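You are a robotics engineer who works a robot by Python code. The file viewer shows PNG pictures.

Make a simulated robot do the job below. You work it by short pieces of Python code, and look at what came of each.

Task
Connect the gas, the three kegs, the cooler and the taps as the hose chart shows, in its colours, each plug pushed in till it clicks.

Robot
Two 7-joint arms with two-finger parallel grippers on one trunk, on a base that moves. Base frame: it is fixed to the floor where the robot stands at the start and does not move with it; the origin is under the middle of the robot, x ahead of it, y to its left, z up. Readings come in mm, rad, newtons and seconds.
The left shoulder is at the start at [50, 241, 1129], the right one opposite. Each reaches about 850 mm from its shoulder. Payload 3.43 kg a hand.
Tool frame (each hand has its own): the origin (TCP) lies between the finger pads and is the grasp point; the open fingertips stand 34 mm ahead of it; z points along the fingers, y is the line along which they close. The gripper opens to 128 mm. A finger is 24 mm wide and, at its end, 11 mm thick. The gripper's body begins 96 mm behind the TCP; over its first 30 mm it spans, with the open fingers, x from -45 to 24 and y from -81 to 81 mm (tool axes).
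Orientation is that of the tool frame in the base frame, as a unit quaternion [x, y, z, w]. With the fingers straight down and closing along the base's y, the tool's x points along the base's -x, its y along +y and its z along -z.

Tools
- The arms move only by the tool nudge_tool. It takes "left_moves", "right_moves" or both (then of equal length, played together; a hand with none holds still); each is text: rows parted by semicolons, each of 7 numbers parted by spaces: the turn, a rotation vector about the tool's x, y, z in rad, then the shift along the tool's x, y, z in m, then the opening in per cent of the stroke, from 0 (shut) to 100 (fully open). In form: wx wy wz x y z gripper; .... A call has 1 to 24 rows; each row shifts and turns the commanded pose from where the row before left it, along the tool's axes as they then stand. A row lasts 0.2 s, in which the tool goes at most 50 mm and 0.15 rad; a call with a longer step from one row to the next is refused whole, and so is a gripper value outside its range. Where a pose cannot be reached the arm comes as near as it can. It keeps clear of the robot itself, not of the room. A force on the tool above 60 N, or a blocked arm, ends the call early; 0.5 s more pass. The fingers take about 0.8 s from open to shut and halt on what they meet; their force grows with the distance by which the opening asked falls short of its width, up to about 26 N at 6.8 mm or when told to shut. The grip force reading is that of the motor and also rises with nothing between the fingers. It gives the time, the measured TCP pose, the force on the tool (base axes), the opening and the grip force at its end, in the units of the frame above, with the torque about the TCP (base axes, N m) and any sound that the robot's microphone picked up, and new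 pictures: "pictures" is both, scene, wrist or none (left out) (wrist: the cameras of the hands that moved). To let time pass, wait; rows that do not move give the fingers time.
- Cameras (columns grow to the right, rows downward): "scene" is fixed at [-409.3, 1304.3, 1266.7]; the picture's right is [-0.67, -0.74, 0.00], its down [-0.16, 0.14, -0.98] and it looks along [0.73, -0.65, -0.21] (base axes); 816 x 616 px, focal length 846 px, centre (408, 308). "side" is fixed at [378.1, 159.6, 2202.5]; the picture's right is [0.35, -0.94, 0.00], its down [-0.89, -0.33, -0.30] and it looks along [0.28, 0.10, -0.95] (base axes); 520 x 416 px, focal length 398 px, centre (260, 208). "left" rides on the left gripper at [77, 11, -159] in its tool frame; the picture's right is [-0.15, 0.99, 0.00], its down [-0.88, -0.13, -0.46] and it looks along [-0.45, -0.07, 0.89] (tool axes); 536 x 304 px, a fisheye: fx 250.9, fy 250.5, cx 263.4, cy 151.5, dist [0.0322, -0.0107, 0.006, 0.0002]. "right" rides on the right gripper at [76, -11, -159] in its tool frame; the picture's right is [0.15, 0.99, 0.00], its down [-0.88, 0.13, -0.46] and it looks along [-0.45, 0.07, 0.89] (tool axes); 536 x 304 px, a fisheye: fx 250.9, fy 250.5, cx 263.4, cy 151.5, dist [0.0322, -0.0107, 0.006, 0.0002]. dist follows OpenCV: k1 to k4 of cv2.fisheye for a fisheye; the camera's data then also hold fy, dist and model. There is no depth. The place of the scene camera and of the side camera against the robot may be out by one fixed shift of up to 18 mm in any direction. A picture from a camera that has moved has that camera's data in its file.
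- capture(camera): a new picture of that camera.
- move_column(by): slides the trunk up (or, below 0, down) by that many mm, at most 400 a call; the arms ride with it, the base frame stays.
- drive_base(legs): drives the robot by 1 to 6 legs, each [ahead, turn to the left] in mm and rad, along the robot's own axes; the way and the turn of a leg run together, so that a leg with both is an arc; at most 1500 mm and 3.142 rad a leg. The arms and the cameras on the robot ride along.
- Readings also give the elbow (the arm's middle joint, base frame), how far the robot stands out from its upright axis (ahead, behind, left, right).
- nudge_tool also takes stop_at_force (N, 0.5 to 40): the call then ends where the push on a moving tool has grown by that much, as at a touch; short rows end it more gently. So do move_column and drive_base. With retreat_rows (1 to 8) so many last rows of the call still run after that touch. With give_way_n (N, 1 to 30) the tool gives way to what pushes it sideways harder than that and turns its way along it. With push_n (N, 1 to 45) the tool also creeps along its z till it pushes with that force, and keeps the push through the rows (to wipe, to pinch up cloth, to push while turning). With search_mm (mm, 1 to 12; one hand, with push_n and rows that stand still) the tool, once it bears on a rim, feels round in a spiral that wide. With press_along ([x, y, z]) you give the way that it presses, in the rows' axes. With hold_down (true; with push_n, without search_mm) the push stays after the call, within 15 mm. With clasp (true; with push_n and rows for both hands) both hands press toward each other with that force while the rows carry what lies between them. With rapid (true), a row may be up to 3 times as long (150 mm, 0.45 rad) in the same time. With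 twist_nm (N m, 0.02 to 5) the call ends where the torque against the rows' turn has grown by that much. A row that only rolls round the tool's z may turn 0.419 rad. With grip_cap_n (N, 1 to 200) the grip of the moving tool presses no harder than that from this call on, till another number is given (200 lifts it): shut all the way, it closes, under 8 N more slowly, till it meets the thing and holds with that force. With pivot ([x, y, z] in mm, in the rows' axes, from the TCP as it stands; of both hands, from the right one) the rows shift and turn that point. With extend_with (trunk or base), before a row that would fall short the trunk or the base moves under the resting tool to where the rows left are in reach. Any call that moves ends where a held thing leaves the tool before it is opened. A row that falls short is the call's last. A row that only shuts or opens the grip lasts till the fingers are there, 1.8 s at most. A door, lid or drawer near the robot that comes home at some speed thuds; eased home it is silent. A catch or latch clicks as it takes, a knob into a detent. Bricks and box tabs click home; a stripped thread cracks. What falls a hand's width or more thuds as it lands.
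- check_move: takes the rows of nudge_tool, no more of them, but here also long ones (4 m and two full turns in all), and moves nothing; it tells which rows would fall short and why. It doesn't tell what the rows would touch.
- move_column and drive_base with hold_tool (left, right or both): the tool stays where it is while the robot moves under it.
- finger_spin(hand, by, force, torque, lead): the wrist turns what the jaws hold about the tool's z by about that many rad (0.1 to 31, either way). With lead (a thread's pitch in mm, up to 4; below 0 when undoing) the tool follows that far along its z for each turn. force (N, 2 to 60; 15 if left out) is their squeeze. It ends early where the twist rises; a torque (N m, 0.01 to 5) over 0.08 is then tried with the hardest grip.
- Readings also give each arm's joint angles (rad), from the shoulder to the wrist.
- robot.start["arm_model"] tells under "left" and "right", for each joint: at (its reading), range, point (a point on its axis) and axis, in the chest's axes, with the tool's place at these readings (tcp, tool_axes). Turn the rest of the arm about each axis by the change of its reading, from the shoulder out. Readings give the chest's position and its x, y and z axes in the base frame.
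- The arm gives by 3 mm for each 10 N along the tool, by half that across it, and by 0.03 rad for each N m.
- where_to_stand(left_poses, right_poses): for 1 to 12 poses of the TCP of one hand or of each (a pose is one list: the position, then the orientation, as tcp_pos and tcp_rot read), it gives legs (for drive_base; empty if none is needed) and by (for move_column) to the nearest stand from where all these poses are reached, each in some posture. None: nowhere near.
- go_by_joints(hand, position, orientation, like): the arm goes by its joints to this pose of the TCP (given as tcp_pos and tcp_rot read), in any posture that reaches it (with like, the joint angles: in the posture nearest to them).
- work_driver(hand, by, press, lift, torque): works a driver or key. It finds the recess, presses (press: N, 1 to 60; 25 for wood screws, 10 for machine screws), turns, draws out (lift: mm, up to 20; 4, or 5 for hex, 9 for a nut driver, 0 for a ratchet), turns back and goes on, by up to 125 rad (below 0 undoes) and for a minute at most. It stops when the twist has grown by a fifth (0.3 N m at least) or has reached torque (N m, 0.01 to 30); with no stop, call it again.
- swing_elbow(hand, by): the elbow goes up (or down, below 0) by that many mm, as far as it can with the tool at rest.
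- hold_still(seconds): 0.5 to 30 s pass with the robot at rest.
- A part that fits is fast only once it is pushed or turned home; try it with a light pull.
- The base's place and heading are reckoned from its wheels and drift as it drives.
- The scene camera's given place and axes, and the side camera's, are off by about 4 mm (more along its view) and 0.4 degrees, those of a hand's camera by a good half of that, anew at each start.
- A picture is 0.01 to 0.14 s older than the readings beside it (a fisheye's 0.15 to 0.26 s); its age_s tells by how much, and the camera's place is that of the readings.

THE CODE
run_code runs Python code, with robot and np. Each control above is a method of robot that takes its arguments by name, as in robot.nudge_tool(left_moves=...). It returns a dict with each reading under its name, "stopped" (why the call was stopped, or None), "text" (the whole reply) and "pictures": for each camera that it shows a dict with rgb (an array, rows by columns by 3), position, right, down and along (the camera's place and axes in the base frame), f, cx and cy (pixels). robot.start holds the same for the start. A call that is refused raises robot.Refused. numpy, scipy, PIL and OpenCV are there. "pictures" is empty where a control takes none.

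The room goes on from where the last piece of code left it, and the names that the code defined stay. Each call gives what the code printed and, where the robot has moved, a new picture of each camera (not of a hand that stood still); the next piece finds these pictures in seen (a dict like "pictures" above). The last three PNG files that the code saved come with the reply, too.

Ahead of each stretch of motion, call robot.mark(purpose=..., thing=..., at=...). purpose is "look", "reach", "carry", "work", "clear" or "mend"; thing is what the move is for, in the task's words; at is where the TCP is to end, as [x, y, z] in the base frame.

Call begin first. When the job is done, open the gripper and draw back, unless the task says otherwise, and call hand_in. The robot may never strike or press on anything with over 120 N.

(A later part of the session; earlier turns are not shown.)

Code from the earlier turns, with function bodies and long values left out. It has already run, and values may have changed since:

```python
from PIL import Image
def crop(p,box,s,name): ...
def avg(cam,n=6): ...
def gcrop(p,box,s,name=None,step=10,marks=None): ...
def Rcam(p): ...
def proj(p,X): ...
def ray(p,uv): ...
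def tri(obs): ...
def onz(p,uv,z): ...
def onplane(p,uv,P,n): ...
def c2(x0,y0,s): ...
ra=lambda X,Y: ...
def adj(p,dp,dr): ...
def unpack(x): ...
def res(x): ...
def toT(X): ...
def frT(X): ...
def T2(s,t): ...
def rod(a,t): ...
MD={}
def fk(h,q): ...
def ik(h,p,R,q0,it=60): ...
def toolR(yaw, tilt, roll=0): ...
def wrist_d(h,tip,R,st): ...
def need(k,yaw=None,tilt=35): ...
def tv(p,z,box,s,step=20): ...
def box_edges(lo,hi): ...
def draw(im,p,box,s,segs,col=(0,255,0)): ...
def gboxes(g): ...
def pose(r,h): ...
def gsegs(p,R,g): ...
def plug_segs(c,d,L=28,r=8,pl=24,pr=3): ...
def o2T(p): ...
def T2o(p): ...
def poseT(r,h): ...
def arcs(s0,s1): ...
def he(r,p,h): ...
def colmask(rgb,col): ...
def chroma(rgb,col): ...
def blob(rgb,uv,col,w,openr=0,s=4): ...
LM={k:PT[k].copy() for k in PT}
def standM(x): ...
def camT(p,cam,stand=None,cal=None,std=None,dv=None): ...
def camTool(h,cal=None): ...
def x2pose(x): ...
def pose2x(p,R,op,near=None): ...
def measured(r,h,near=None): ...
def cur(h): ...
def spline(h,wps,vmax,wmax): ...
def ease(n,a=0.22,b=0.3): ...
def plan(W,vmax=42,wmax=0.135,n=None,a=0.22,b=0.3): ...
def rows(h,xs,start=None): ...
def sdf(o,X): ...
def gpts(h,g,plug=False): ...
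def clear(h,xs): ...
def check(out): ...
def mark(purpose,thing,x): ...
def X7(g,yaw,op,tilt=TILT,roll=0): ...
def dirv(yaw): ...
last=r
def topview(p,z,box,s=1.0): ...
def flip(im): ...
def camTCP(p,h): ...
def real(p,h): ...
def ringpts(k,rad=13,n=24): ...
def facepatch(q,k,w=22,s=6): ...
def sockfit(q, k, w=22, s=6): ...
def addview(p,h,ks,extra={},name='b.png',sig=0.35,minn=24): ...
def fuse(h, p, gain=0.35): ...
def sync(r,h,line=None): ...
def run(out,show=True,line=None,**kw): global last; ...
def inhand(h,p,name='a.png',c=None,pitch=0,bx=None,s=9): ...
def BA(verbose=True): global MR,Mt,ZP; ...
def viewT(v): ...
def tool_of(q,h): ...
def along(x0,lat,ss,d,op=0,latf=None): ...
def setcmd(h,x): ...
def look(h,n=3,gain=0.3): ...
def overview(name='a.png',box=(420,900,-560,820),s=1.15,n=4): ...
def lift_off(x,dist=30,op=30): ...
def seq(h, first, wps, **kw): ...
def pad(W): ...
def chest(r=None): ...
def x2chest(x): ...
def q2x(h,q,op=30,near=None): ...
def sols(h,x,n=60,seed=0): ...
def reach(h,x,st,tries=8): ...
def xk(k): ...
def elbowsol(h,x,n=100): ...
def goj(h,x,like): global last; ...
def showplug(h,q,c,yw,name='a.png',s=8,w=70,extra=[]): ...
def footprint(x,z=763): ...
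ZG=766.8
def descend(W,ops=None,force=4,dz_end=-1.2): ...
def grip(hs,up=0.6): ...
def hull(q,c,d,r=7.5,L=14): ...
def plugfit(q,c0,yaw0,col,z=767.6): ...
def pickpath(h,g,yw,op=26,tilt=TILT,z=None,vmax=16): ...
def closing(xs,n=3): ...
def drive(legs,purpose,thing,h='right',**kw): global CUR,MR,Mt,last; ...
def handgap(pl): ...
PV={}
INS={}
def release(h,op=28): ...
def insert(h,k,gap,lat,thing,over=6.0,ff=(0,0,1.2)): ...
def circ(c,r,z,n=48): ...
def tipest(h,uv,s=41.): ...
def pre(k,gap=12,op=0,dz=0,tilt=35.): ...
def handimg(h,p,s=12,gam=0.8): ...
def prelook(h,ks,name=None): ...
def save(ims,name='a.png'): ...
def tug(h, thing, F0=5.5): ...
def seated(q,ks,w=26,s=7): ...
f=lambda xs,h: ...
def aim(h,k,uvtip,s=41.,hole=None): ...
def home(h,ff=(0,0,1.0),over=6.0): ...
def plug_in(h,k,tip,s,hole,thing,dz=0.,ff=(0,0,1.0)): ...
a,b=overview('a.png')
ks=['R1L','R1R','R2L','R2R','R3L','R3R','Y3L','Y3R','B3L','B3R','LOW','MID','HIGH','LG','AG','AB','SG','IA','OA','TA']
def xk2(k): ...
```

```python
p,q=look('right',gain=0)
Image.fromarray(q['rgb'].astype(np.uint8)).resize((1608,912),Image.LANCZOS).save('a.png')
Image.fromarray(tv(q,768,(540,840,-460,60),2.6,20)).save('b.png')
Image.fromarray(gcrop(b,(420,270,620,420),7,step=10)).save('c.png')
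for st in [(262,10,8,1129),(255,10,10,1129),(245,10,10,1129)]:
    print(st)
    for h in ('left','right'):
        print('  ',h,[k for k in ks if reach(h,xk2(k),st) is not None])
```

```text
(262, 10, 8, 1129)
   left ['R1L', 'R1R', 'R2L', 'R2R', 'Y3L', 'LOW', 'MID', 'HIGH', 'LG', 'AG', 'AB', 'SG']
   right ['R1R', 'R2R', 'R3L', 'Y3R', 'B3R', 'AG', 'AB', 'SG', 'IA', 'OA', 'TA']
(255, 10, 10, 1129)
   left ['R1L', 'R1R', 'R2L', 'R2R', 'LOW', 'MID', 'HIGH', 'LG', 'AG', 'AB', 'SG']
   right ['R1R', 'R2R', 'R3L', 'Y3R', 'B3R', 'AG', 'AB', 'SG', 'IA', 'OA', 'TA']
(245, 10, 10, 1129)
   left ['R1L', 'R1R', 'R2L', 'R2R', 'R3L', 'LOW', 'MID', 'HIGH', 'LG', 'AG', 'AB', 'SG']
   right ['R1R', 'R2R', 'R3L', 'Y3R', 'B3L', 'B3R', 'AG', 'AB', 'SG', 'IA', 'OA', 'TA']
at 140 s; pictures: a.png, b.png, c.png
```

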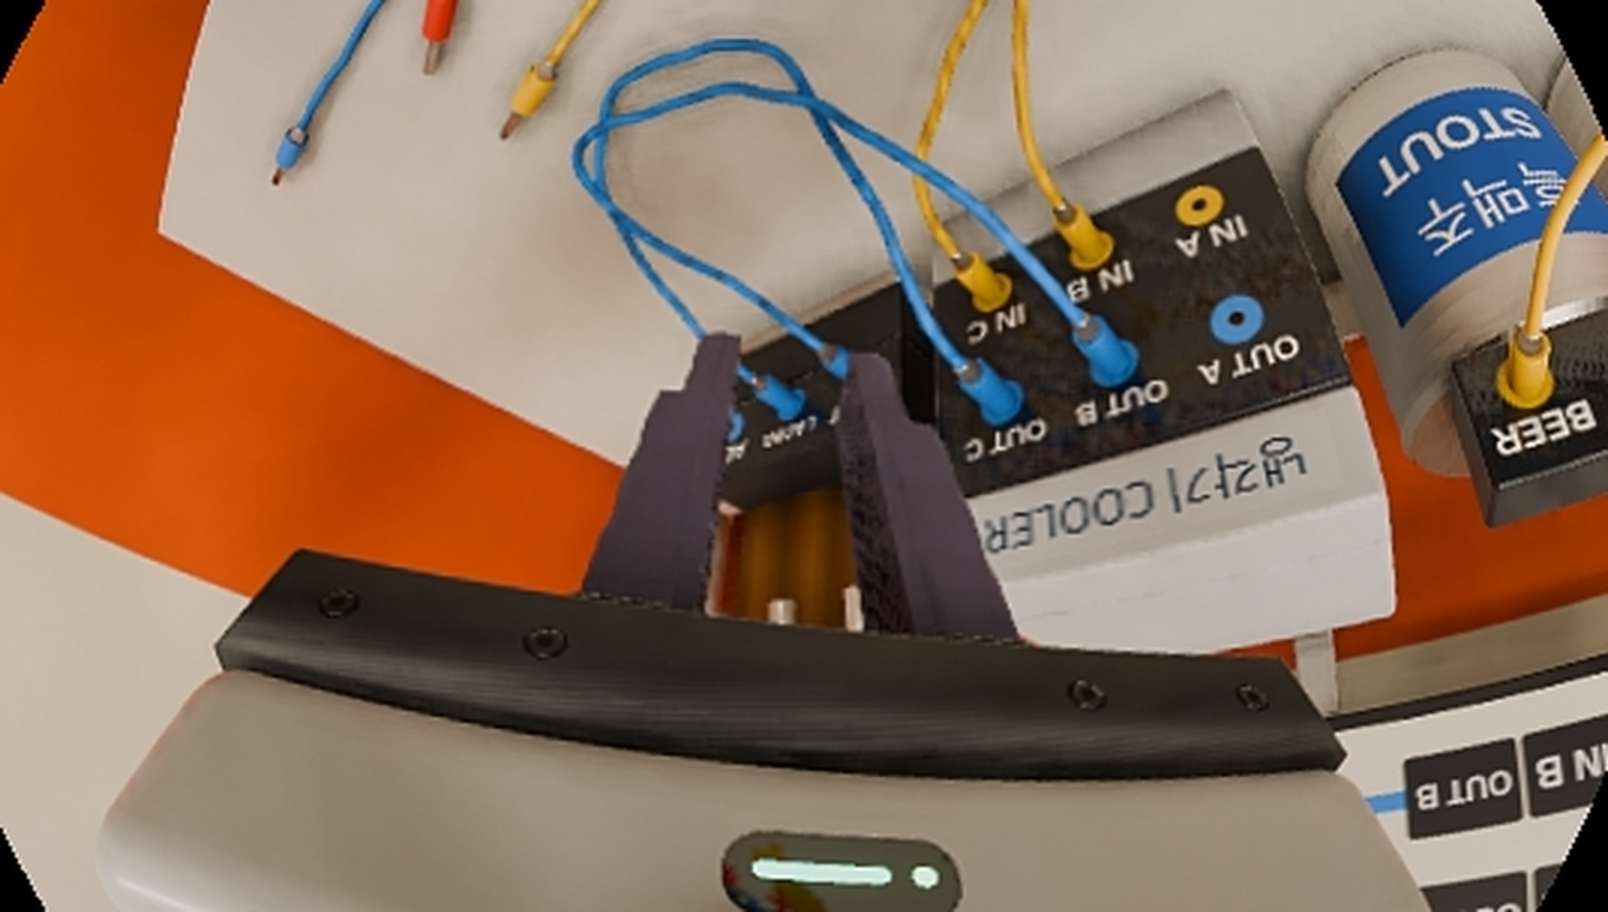

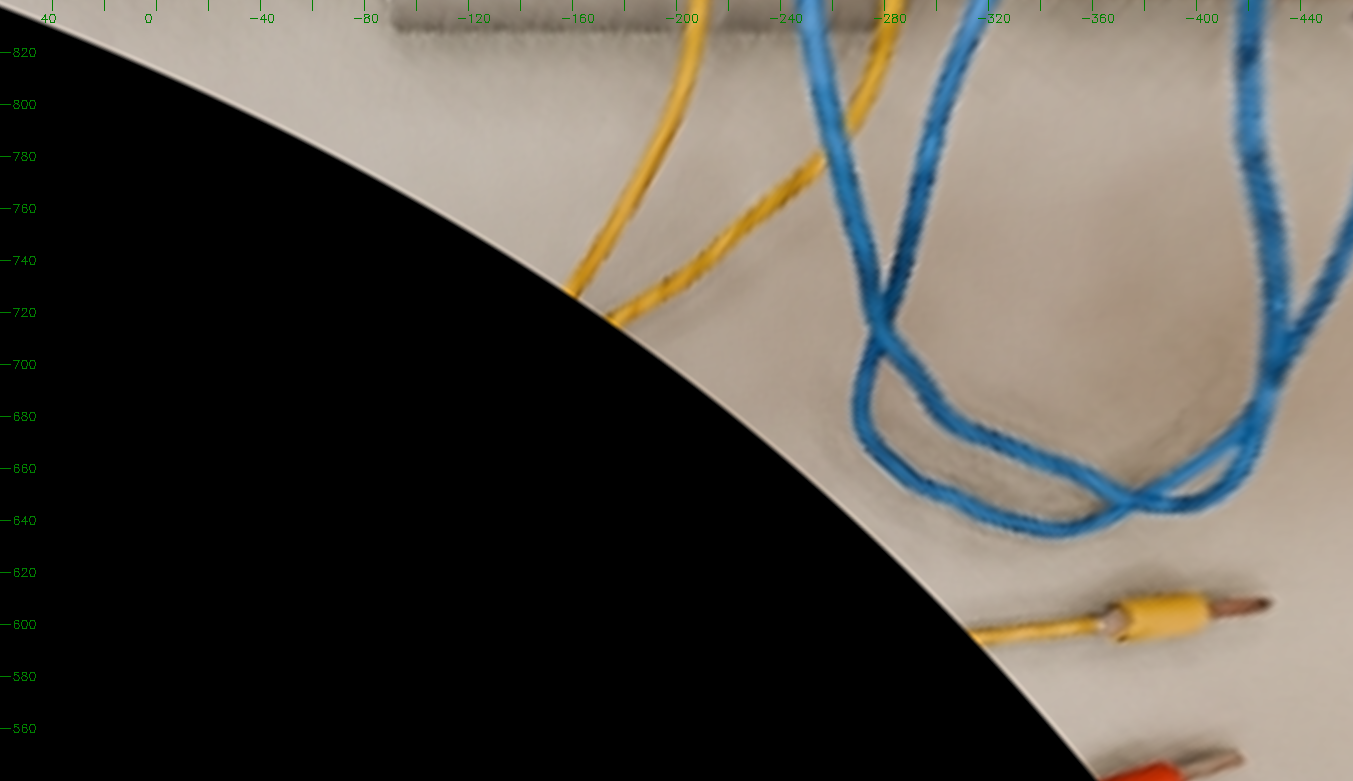

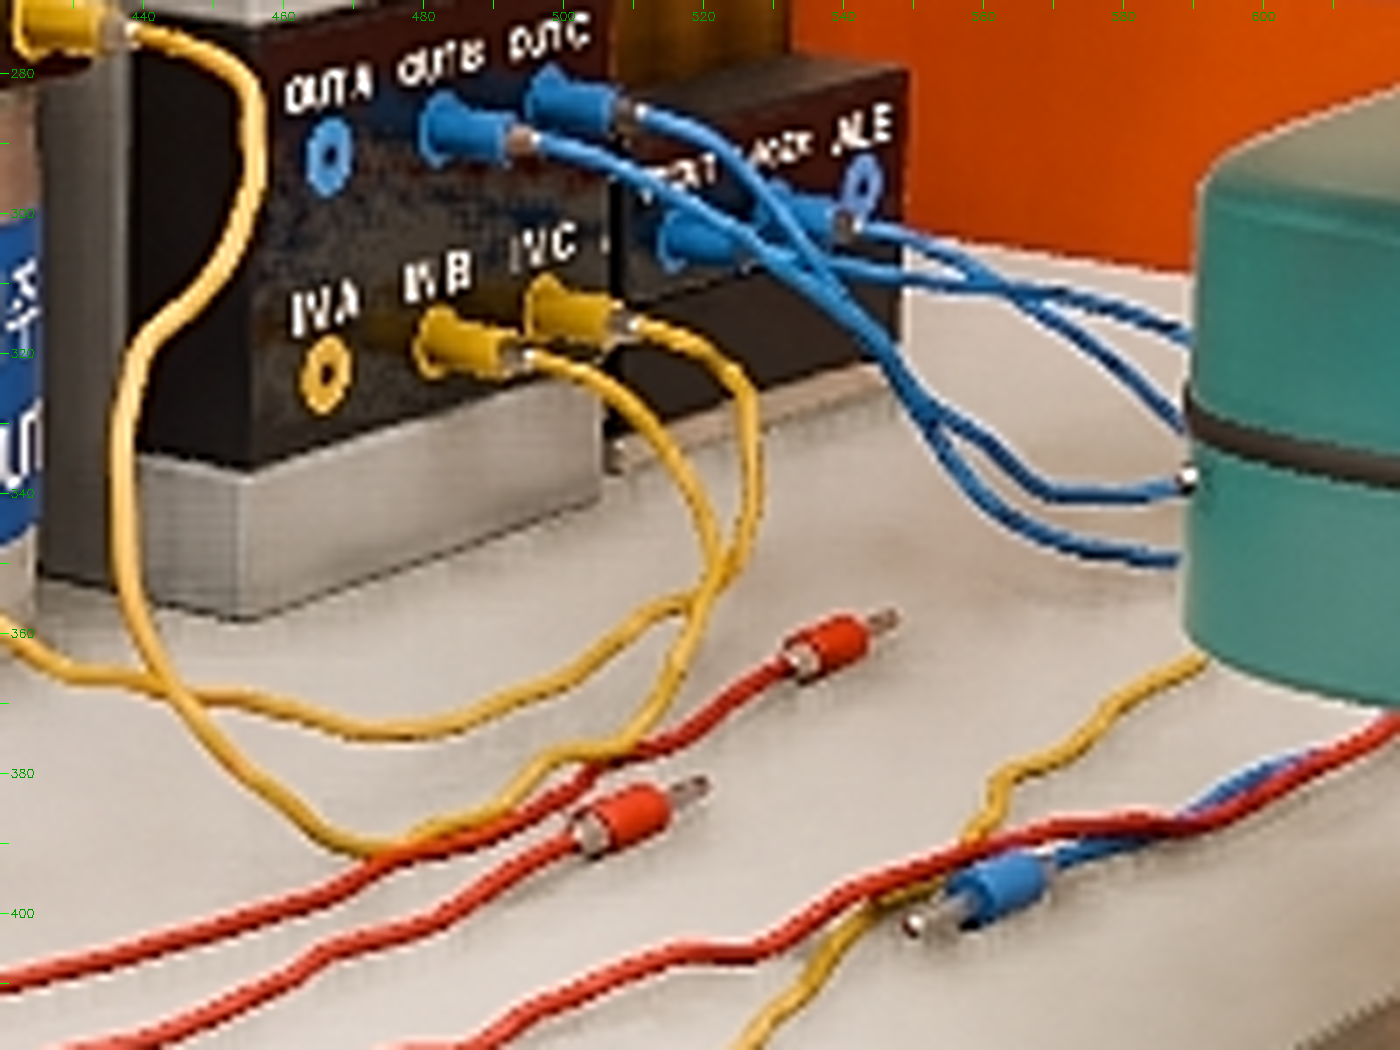

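```python
gl=np.array([688,541,768.]); yl=90.; gr=np.array([669,-162,768.]); yr=-84.
rl=release('left'); x1=lift_off(rl[-1],32,28)
hl=X7(gl-dirv(yl)*10+[0,0,22],yl,26); hr=X7(gr-dirv(yr)*10+[0,0,24],yr,24)
L=seq('left',rl,[x1,X7([775,400,955],28,27),X7([705,495,860],72,26),hl])
Rr=plan({'right':[X7([660,-170,890],-72,26),hr]},n=10)['right']
Rr=np.vstack([[cur('right')]*(len(L)-len(Rr)),Rr]) if len(L)>len(Rr) else Rr
pl=pad({'left':L,'right':Rr}); check(pl); print(handgap(pl))
mark('clear','yellow hose plug in LAGER beer',L[4]); 
pl1={h:v[:2] for h,v in pl.items()}; print(len(L))
```

```text
left 21 rows {'finger': (5.8, 'headL', 0), 'body': (107.1, 'headL', 1), 'cam': (171.0, 'headL', 20)}
right 21 rows {'finger': (138.9, 'cooler', 0), 'body': (106.5, 'cooler', 20), 'cam': (191.5, 'cooler', 20)}
every row is in reach
246.9
21
at 140 s; pictures: scene, side
```

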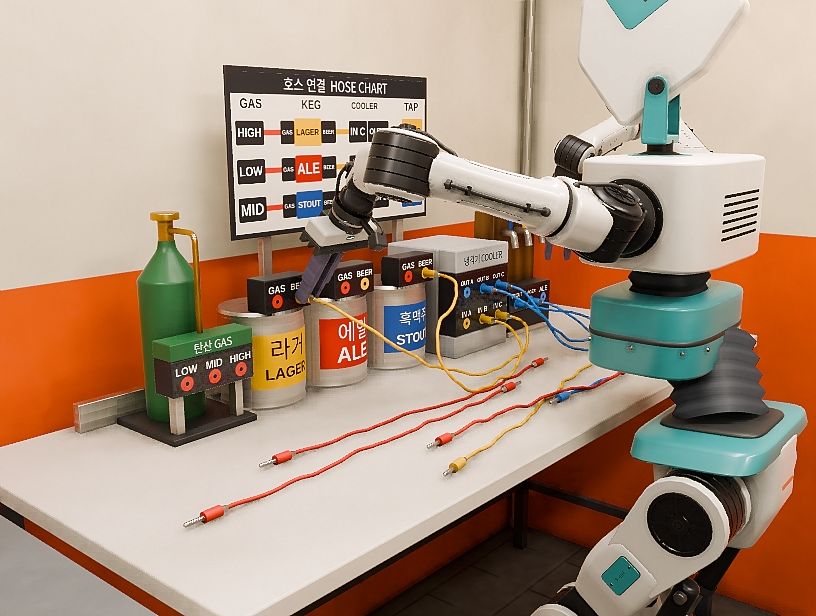

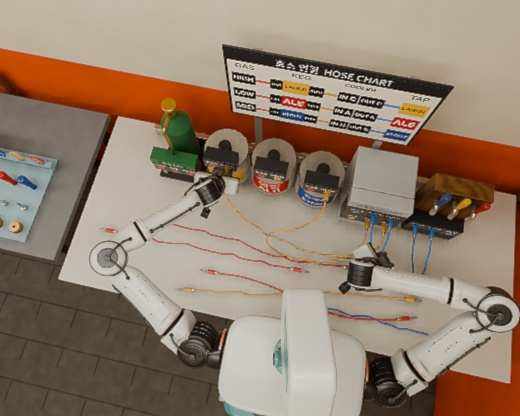

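```python
mark('clear','yellow hose plug in LAGER beer',L[1]); run({'left':L[:2]})
mark('reach','red hose for MID to STOUT gas',L[-1]); r=run({h:v[2:] for h,v in pl.items()})
ims=[]; G={}
for h,g0,y0 in (('left',gl,yl),('right',gr,yr)):
    p,q=look(h); g,yw=plugfit(q,g0,y0,'R'); G[h]=(g,yw)
    ims.append(showplug(h,q,g,yw,name=None,w=70,s=5,extra=footprint(X7(g,yw,26 if h=='left' else 24))))
    if h=='right': Image.fromarray(q['rgb'].astype(np.uint8)).resize((1340,760),Image.LANCZOS).save('b.png')
save(ims,'a.png')
```

```text
t 141.4 stopped: None {'left_mean force': [0.13, 0.04, 0.22], 'right_mean force': [0.1, 0.24, 0.3], 'stops so far': 1}
  left [860.76 325.72 959.33   0.78  35.49  -0.    28.5 ] err [ 4.44 -0.05 -0.02 -0.04  0.45  0.02] F [-0.29 -0.67 -0.3 ] grip 0.1
t 145.8 stopped: None {'stops so far': 1}
  left [689.26 530.51 789.88  89.77  35.32   0.28  26.3 ] err [ 1.26 -0.49 -0.12 -0.23  0.32  0.28] F [-0.31 -0.76 -0.1 ] grip 0.2
  right [ 670.15 -151.34  788.78  -84.53   35.63    0.4    24.7 ] err [ 2.19  0.71 -3.22 -0.53  0.63  0.4 ] F [ 0.59 -0.08  0.3 ] grip 0.0
plug [686.72 540.8   89.26] score 29.0
box (np.int64(193), np.int64(43), np.int64(333), np.int64(183)) scale 5
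plug [ 667.23 -161.46  -86.58] score 48.3
box (np.int64(190), np.int64(40), np.int64(330), np.int64(180)) scale 5
at 146 s; pictures: scene, right, left, side, b.png, a.png
```

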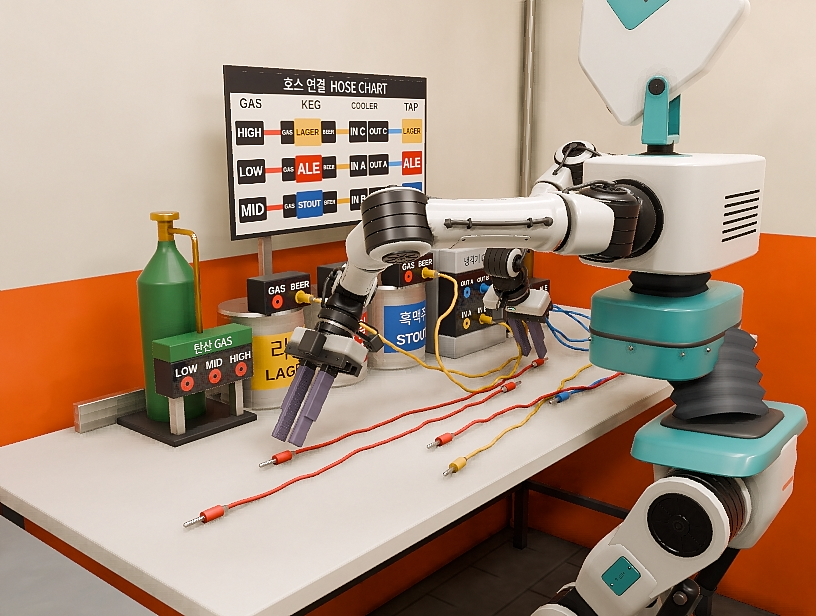

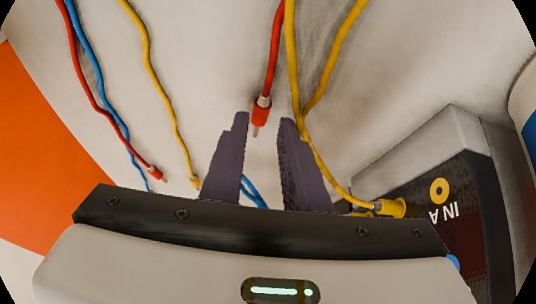

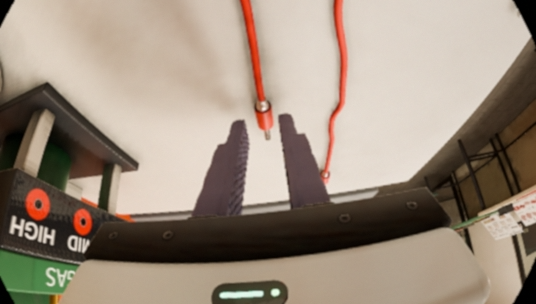

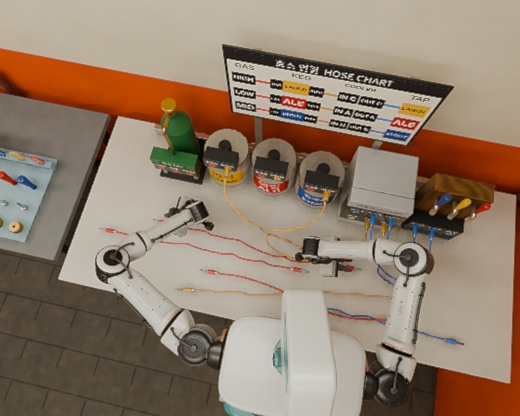

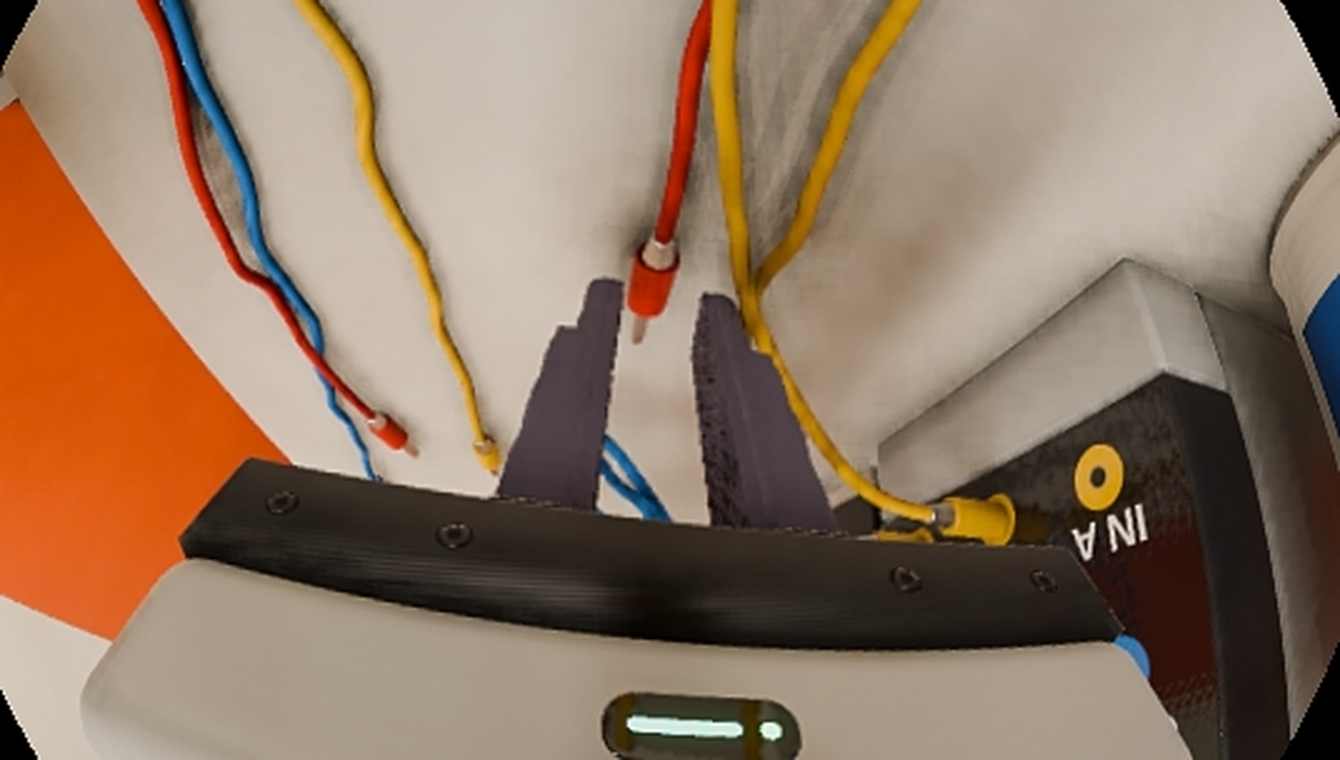

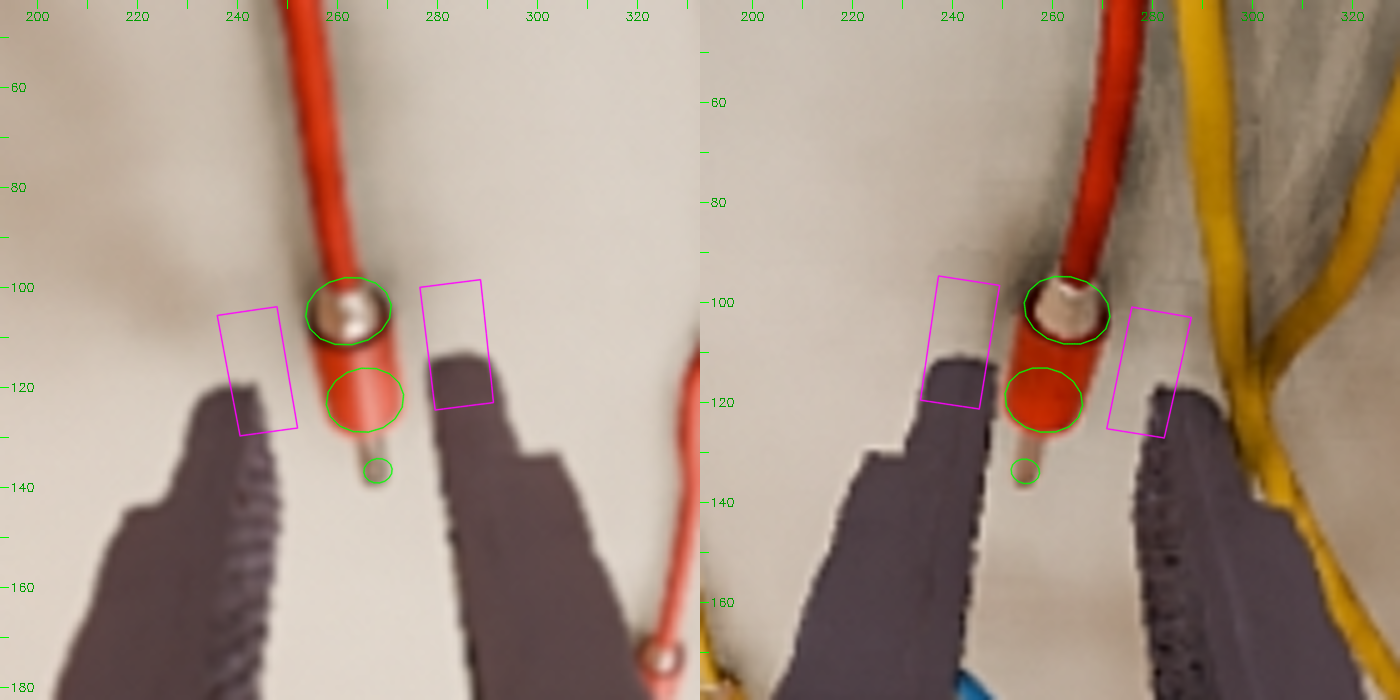

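```python
gL,yL=G['left']; gR,yR=G['right']
gL2=gL+dirv(yL)*2.5; gR2=gR+dirv(yR)*0.3
mark('reach','red hose for MID to STOUT gas',X7([*gL2[:2],ZG],yL,26))
r=descend({'left':(gL2,yL),'right':(gR2,yR)},{'left':26,'right':24})
```

```text
t 147.9 stopped: stopped in row 6 (right hand): the force on the tool changed by as much as was asked; the commanded pose now lies on the row's line, as far along as the tool got {'stops so far': 1}
  left [687.49 544.35 768.36  89.24  34.97  -0.04  26.3 ] err [ 0.74  1.05  2.76 -0.02 -0.11 -0.04] F [0.61 0.02 0.3 ] grip 0.0
  right [ 669.38 -162.03  766.8   -86.68   35.7     0.4    24.7 ] err [ 2.13 -0.28  1.2  -0.1   0.5   0.4 ] F [ 0.14  0.28 -0.4 ] grip 0.0
at 148 s; pictures: scene, right, left, side
```

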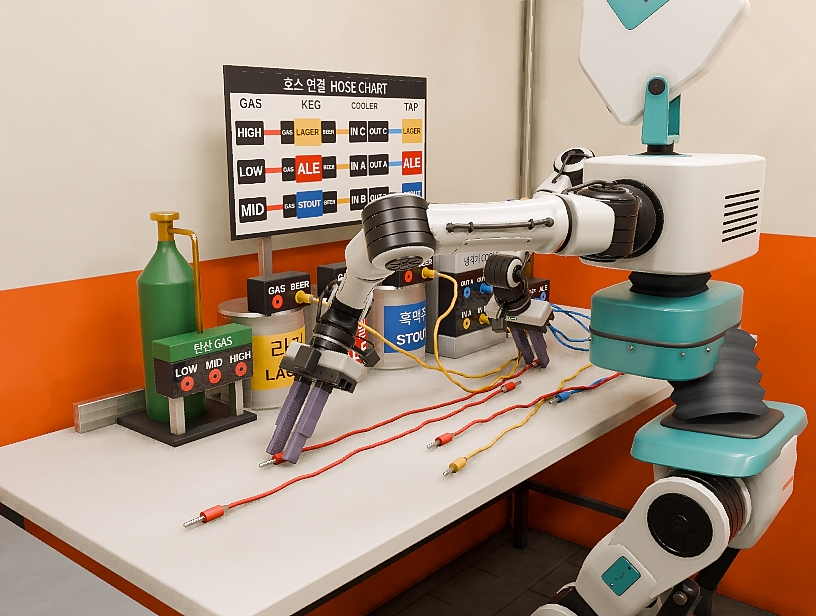

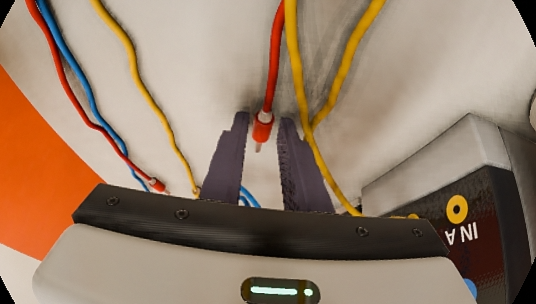

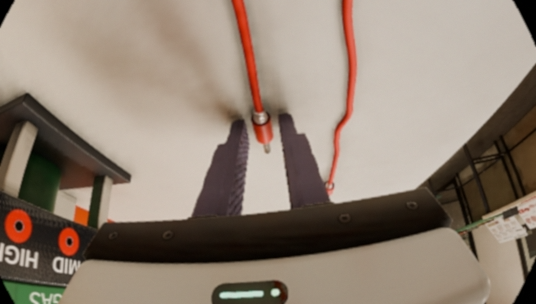

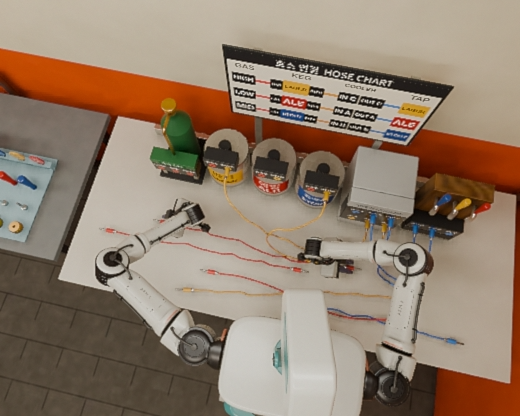

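```python
o={}
for h,up in (('left',-0.8),('right',0.6)):
    x=cur(h); x[2]+=up; x[6]=0; o[h]=np.array([x]*3)
r=run(o)
ims=[]
for h in ('left','right'):
    p,q=look(h,gain=0); ims.append(handimg(h,p))
save(ims,'a.png')
```

```text
t 149.0 stopped: None {'left_mean force': [-0.44, 0.25, 1.87], 'right_mean force': [0.0, 0.33, 0.15], 'stops so far': 1}
  left [687.55 544.24 768.26  89.4   34.96  -0.08  14.5 ] err [ 0.8   0.94  0.33  0.14 -0.11 -0.08] F [-0.16  0.32  2.5 ] grip 25.9
  right [ 669.35 -162.23  766.9   -86.68   35.7     0.4    14.1 ] err [ 2.1  -0.48 -0.76 -0.1   0.5   0.4 ] F [ 0.64 -0.49  0.8 ] grip 26.3
left nominal tip [267.94 151.45]
right nominal tip [257.79 149.61]
at 149 s; pictures: scene, right, left, side, a.png
```

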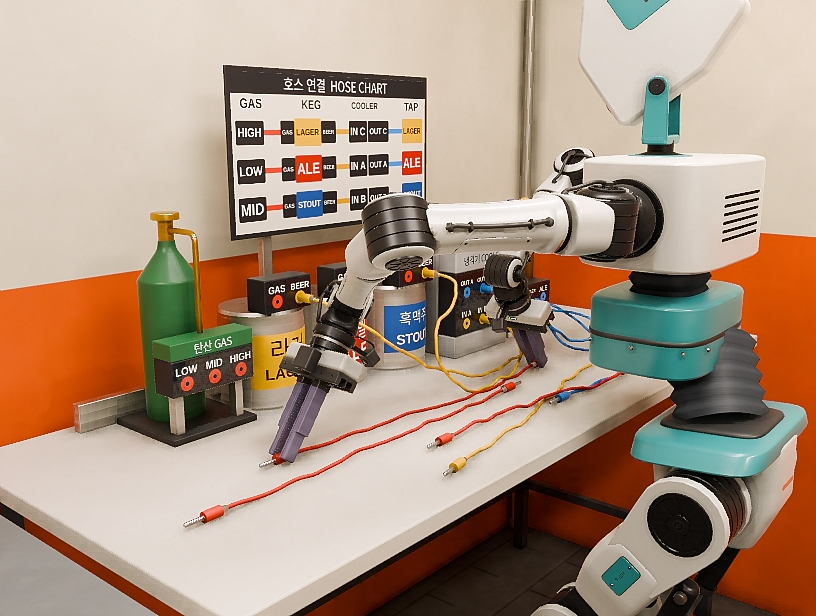

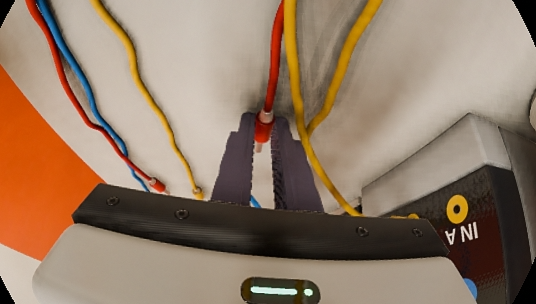

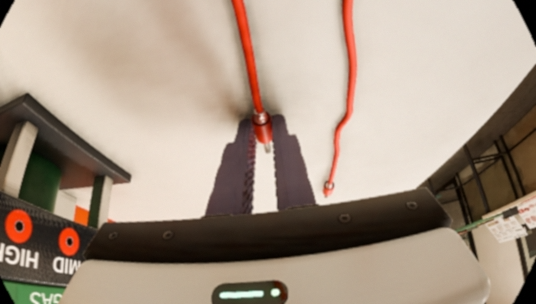

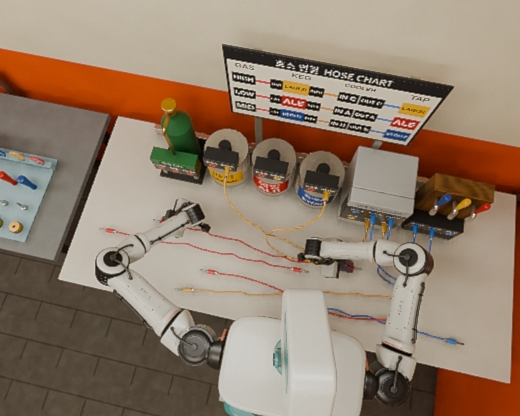

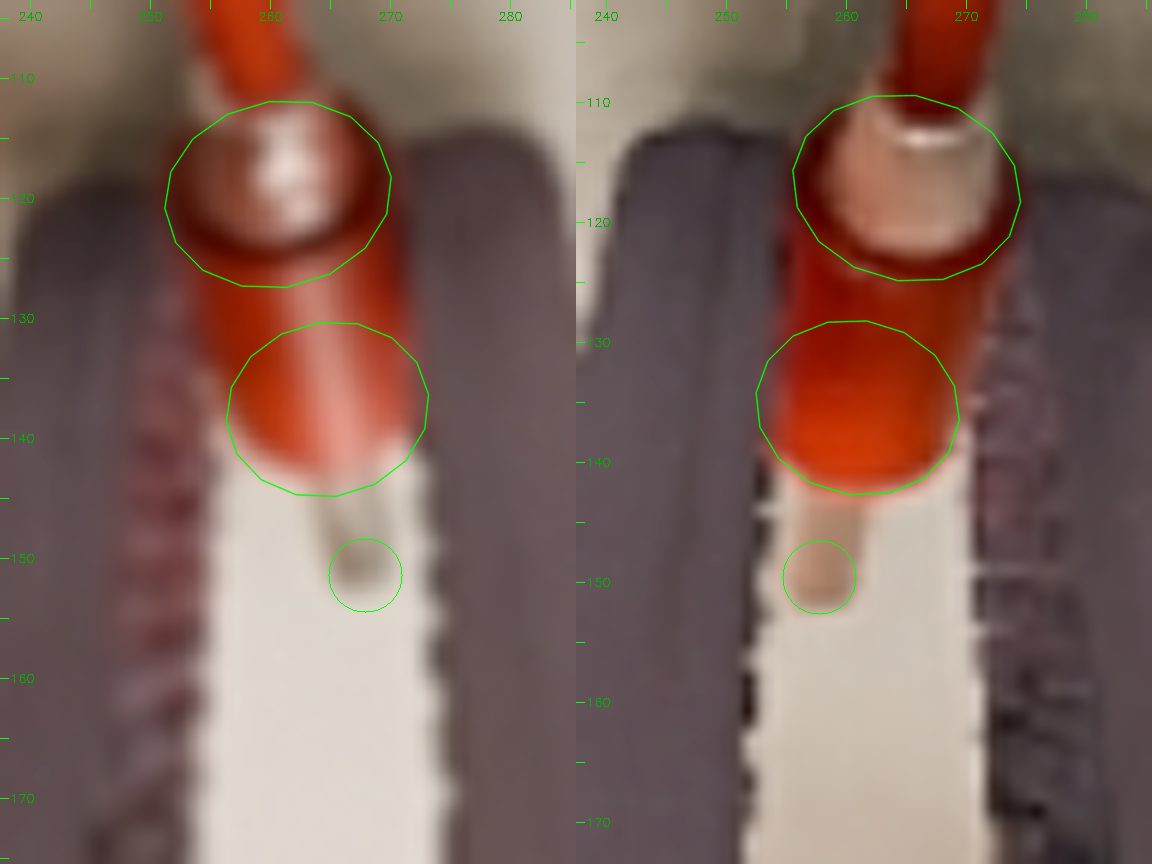

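```python
W={'left':[X7([668,538,788],86,0),X7([650,520,845],62,0),X7([720,525,868],20,0),X7([775,528,861],3,0),pre('MID',14)],
   'right':[X7([636,-152,782],-80,0),X7([595,-95,865],-62,0),X7([660,0,975],-28,0),X7([765,37,968],-4,0),pre('SG',14)]}
pl=plan(W,vmax=36); check(pl); print(handgap(pl))
print([round(np.linalg.norm(a[:3]-b_[:3])) for a,b_ in zip(pl['left'],pl['right'])])
mark('carry','red hose for MID to STOUT gas',pl['left'][-1]); r=run(pl)
il=prelook('left',['LOW','MID','HIGH']); ir=prelook('right',['SG']); BA(); save([il,ir],'a.png')
```

```text
left 19 rows {'finger': (46.2, 'gaspanel', 18), 'body': (118.2, 'gaspanel', 0), 'cam': (180.3, 'gaspanel', 0)}
right 19 rows {'finger': (45.2, 'headS', 18), 'body': (117.4, 'cooler', 0), 'cam': (197.3, 'cooler', 0)}
every row is in reach
216.1
[701, 695, 683, 664, 639, 619, 603, 588, 575, 562, 550, 538, 525, 513, 505, 502, 501, 500, 499]
t 153.3 stopped: None {'stops so far': 1}
  left [806.3  530.03 859.07   0.13  35.01  -0.12  14.5 ] err [ 0.04  1.14  0.28  0.13  0.01 -0.12] F [ 0.52  0.13 -0.3 ] grip 25.8
  right [806.07  41.58 957.82   0.39  35.45  -0.48  14.1 ] err [ 2.49  1.99 -1.26 -0.21  0.45 -0.48] F [ 0.03  0.2  -0.4 ] grip 25.8
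  LOW (array([-1.87,  0.17]), np.float64(12.48), 70)
  MID (array([-2.32,  0.21]), np.float64(12.28), 39)
  HIGH (array([-2.13, -0.02]), np.float64(12.36), 35)
left nominal tip [267.94 151.45]
  SG (array([-1.05,  0.17]), np.float64(12.11), 34)
right nominal tip [257.79 149.61]
cost 73.8 n 755 ZP 768.9 dv [-0.07  0.47 -0.1   0.18  0.11  0.37]
left [ 1.1  -0.74 -1.34 -2.06  0.16 -3.88]
right [-0.51  0.49 -0.58 -1.92  3.18  0.66]
{0: array([0., 0., 0.]), 1: array([-3.02, -1.12,  0.07]), 2: array([0., 0., 0.]), 3: array([-4.19, -1.88, -3.63]), 4: array([-3.96, -1.32, -3.37])}
at 154 s; pictures: scene, right, left, side, a.png
```

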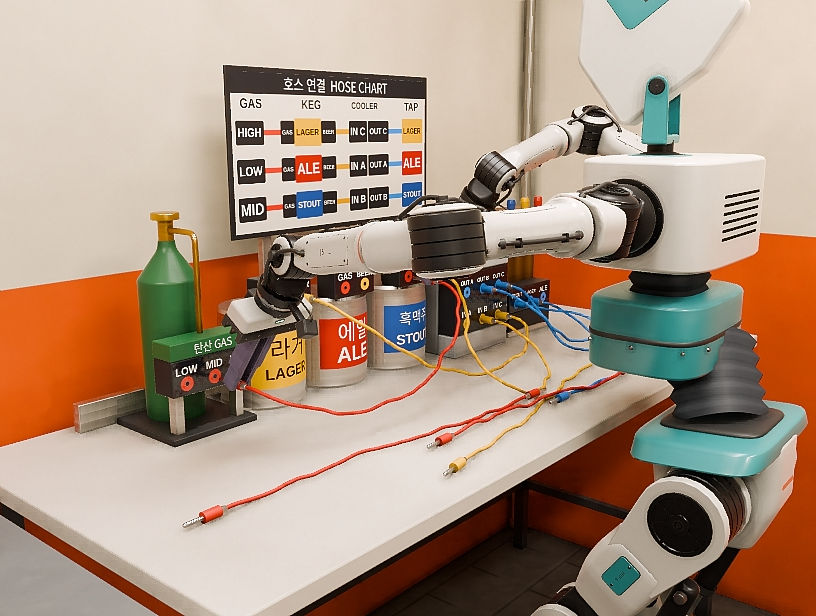

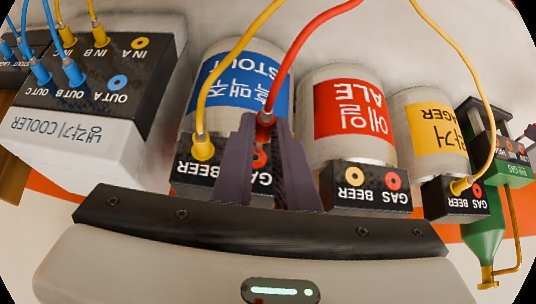

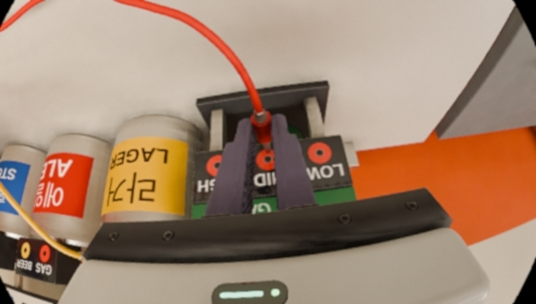

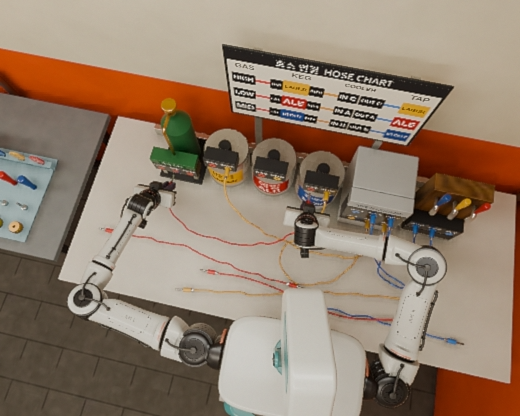

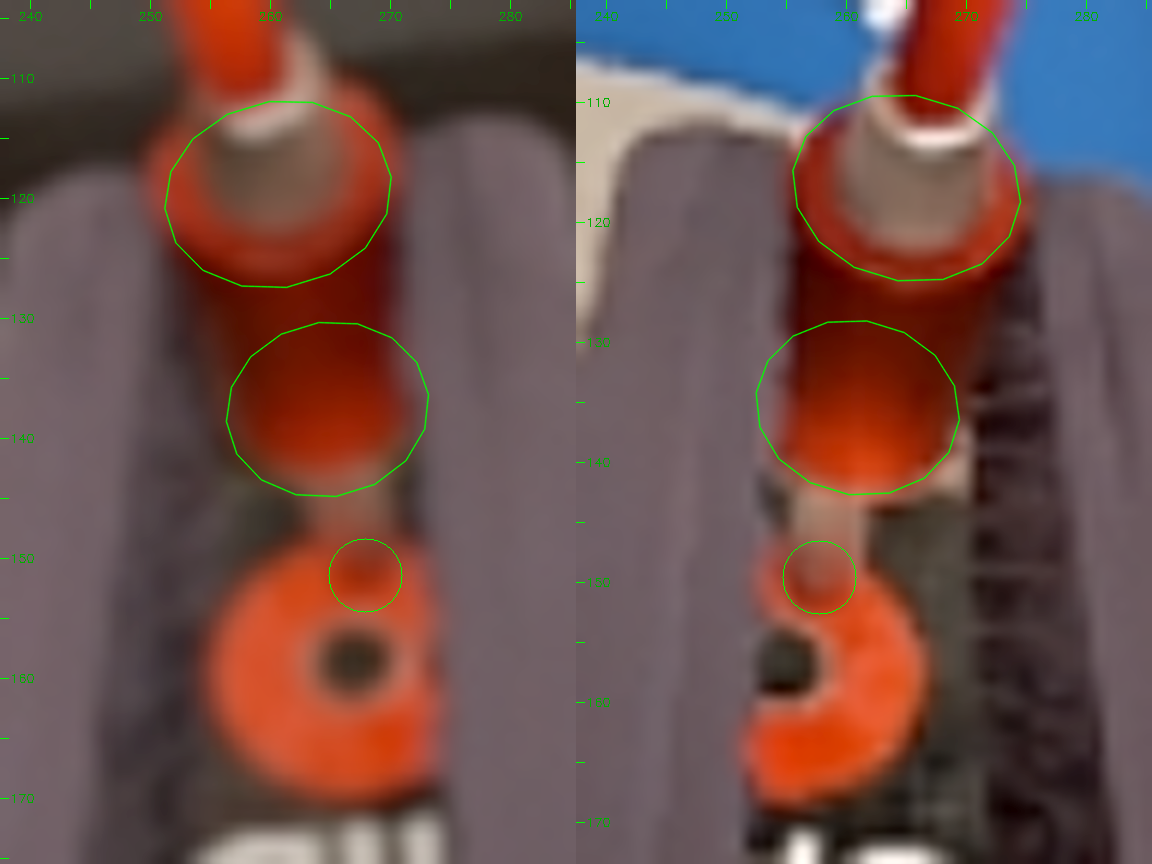

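```python
r=plug_in('left','MID',(267.2,149.8),41.5,(267.0,158.9),'red hose plug into MID',dz=0.)
```

```text
left MID tip (ahead,left,up) [41.5  -0.63 -2.2 ] gap 12.6 fix [ 0.   -2.15  2.14] socket px [266.8  158.82] (267.0, 158.9)
t 155.5 stopped: None {'stops so far': 1}
  left [828.51 528.89 858.67   0.13  35.01  -0.12  14.5 ] err [ 0.68  1.18 -2.52  0.09  0.01 -0.06] F [-0.08 -0.59  0.1 ] grip 26.3
t 157.5 stopped: None {'heard': 'snap', 'stops so far': 1}
  left [849.66 527.84 860.4    0.13  34.18  -0.07  14.5 ] err [-5.16  0.13 -1.79  0.09 -0.82 -0.  ] F [-8.88 -1.39 -0.5 ] grip 26.4
t 158.6 stopped: None {'left_mean force': [6.94, 2.7, -3.04], 'right_mean force': [0.38, -0.62, 0.41], 'stops so far': 1}
  left [849.87 527.64 860.83   0.02  35.48  -0.12  14.5 ] err [ 3.09 -0.07 -0.36 -0.02  0.49 -0.06] F [ 7.92  1.02 -3.5 ] grip 25.8
at 159 s; pictures: scene, left, side
```

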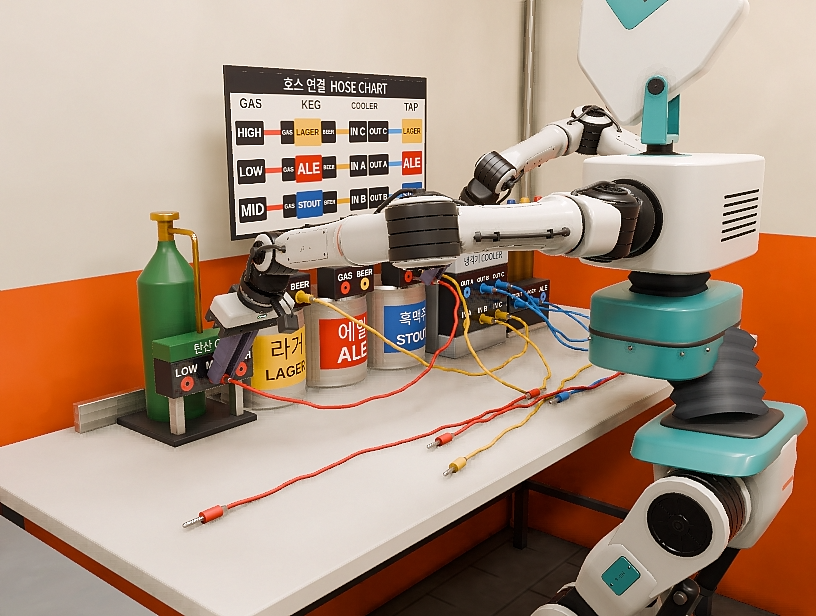

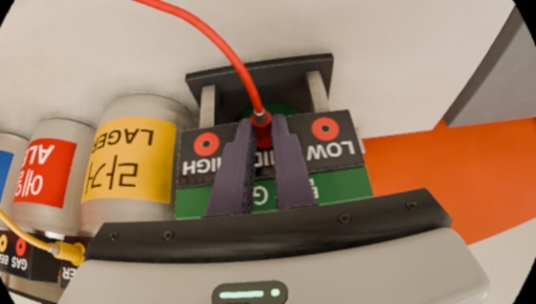

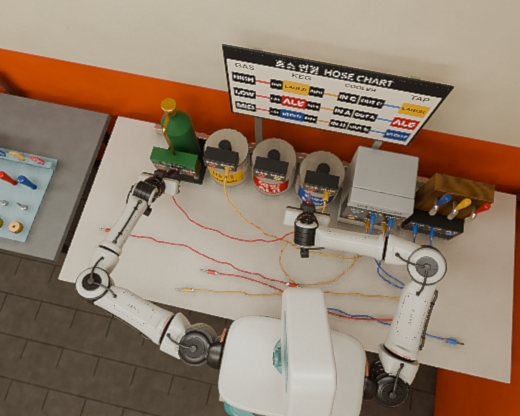

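```python
ir=prelook('right',['SG']); BA(); save([ir],'a.png')
v=viewT(PV['right']); print(proj(v,LM['SG'])[0])
hp=proj(v,LM['SG'])[0]
if np.linalg.norm(hp-np.array([254.8,157.0]))<1.0:
    r=plug_in('right','SG',(257.9,149.3),41.5,(254.8,157.0),'red hose plug into STOUT gas',dz=0.5)
```

```text
SG (array([-0.68, -0.23]), np.float64(12.1), 32)
right nominal tip [257.76 149.61]
cost 74.1 n 763 ZP 768.9 dv [ 0.04  0.42  0.13  0.17 -0.12  0.33]
left [ 1.07 -0.74 -1.34 -2.07  0.16 -3.87]
right [-0.49  0.5  -0.57 -1.91  3.18  0.66]
{0: array([0., 0., 0.]), 1: array([-3.03, -1.12,  0.07]), 2: array([-0.,  0., -0.]), 3: array([-4.17, -1.86, -3.65]), 4: array([-3.94, -1.26, -3.35])}
[254.46 157.27]
right SG tip (ahead,left,up) [41.5   0.15 -0.62] gap 11.9 fix [ 0.02 -1.69  1.54] socket px [254.46 157.27] (254.8, 157.0)
t 163.5 stopped: None {'stops so far': 1}
  right [827.3   39.43 959.85   0.64  35.24  -0.42  14.1 ] err [ 2.1   0.1  -0.34  0.11  0.06 -0.19] F [ 0.23 -0.54 -1.9 ] grip 26.3
t 165.3 stopped: None {'stops so far': 1}
  right [846.22  41.68 959.56   0.58  34.03  -0.55  14.2 ] err [-5.98  2.07 -1.63  0.05 -1.14 -0.31] F [-11.44  -0.23  -4.  ] grip 25.9
at 165 s; pictures: scene, right, side, a.png
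```

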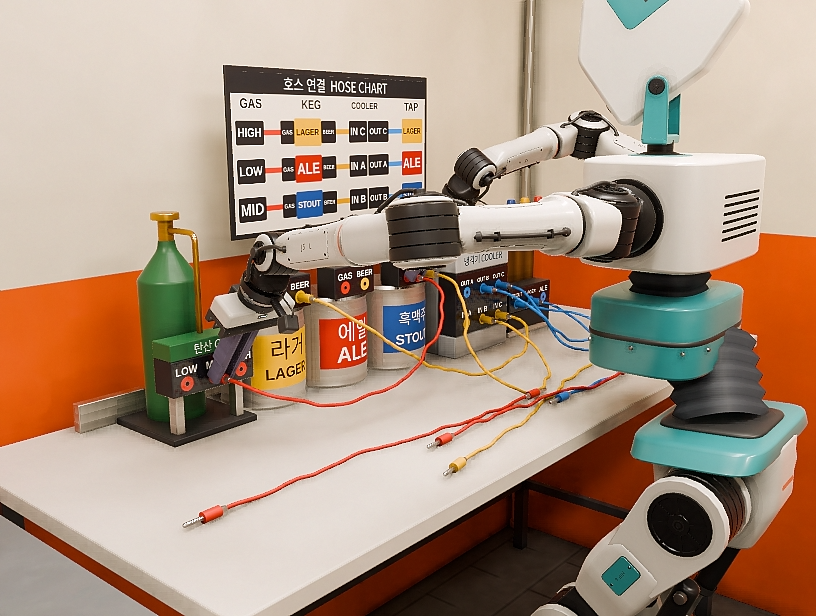

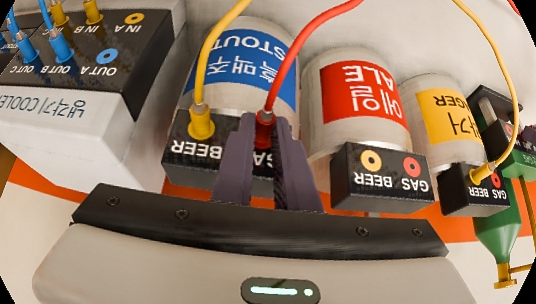

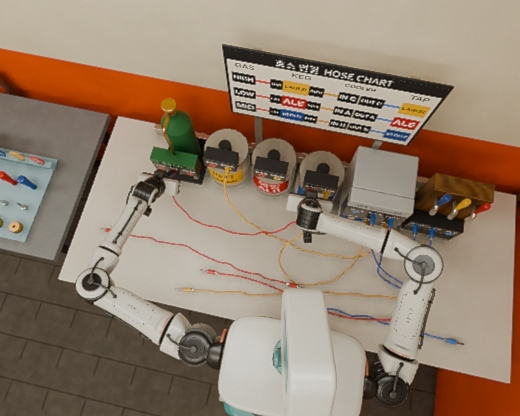

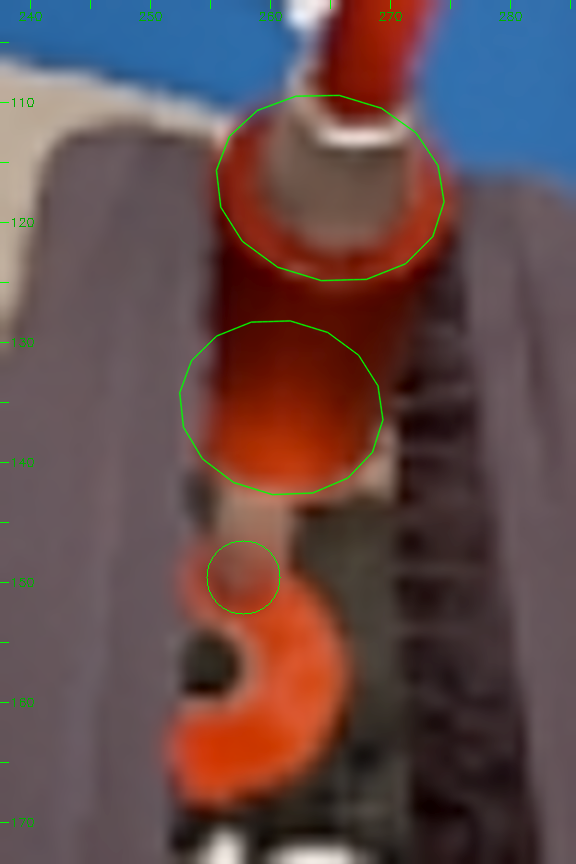

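```python
def more(h,mm=4.,dz=0.,lat=0.):
    x0,l_,gap,d=INS[h]; x=cur(h); xs=np.array([x]*4); e=np.cross([0,0,1],d)
    for i,f in enumerate((0.4,0.75,1,1)): xs[i,:3]+=(d*mm+np.array([0,0,dz])+e*lat)*f
    return run({h:xs},stop_at_force=12)
r=more('right',4.5,dz=-0.3)
if r.get('heard') and not r['stopped']: r=tug('right','red hose plug into STOUT gas')
```

```text
t 166.3 stopped: None {'heard': 'snap', 'stops so far': 1}
  right [848.78  41.28 959.95   0.35  34.    -0.48  14.2 ] err [-7.92  1.63 -0.94 -0.18 -1.17 -0.24] F [-15.96   2.11  -1.7 ] grip 25.8
t 167.4 stopped: None {'left_mean force': [3.45, 1.39, -0.44], 'right_mean force': [5.27, 5.65, -3.81], 'stops so far': 1}
  right [848.53  41.14 959.63   0.6   35.48  -0.19  14.1 ] err [ 2.46  1.6  -0.56  0.06  0.3   0.05] F [ 5.99  5.33 -3.9 ] grip 26.1
at 167 s; pictures: scene, side
```

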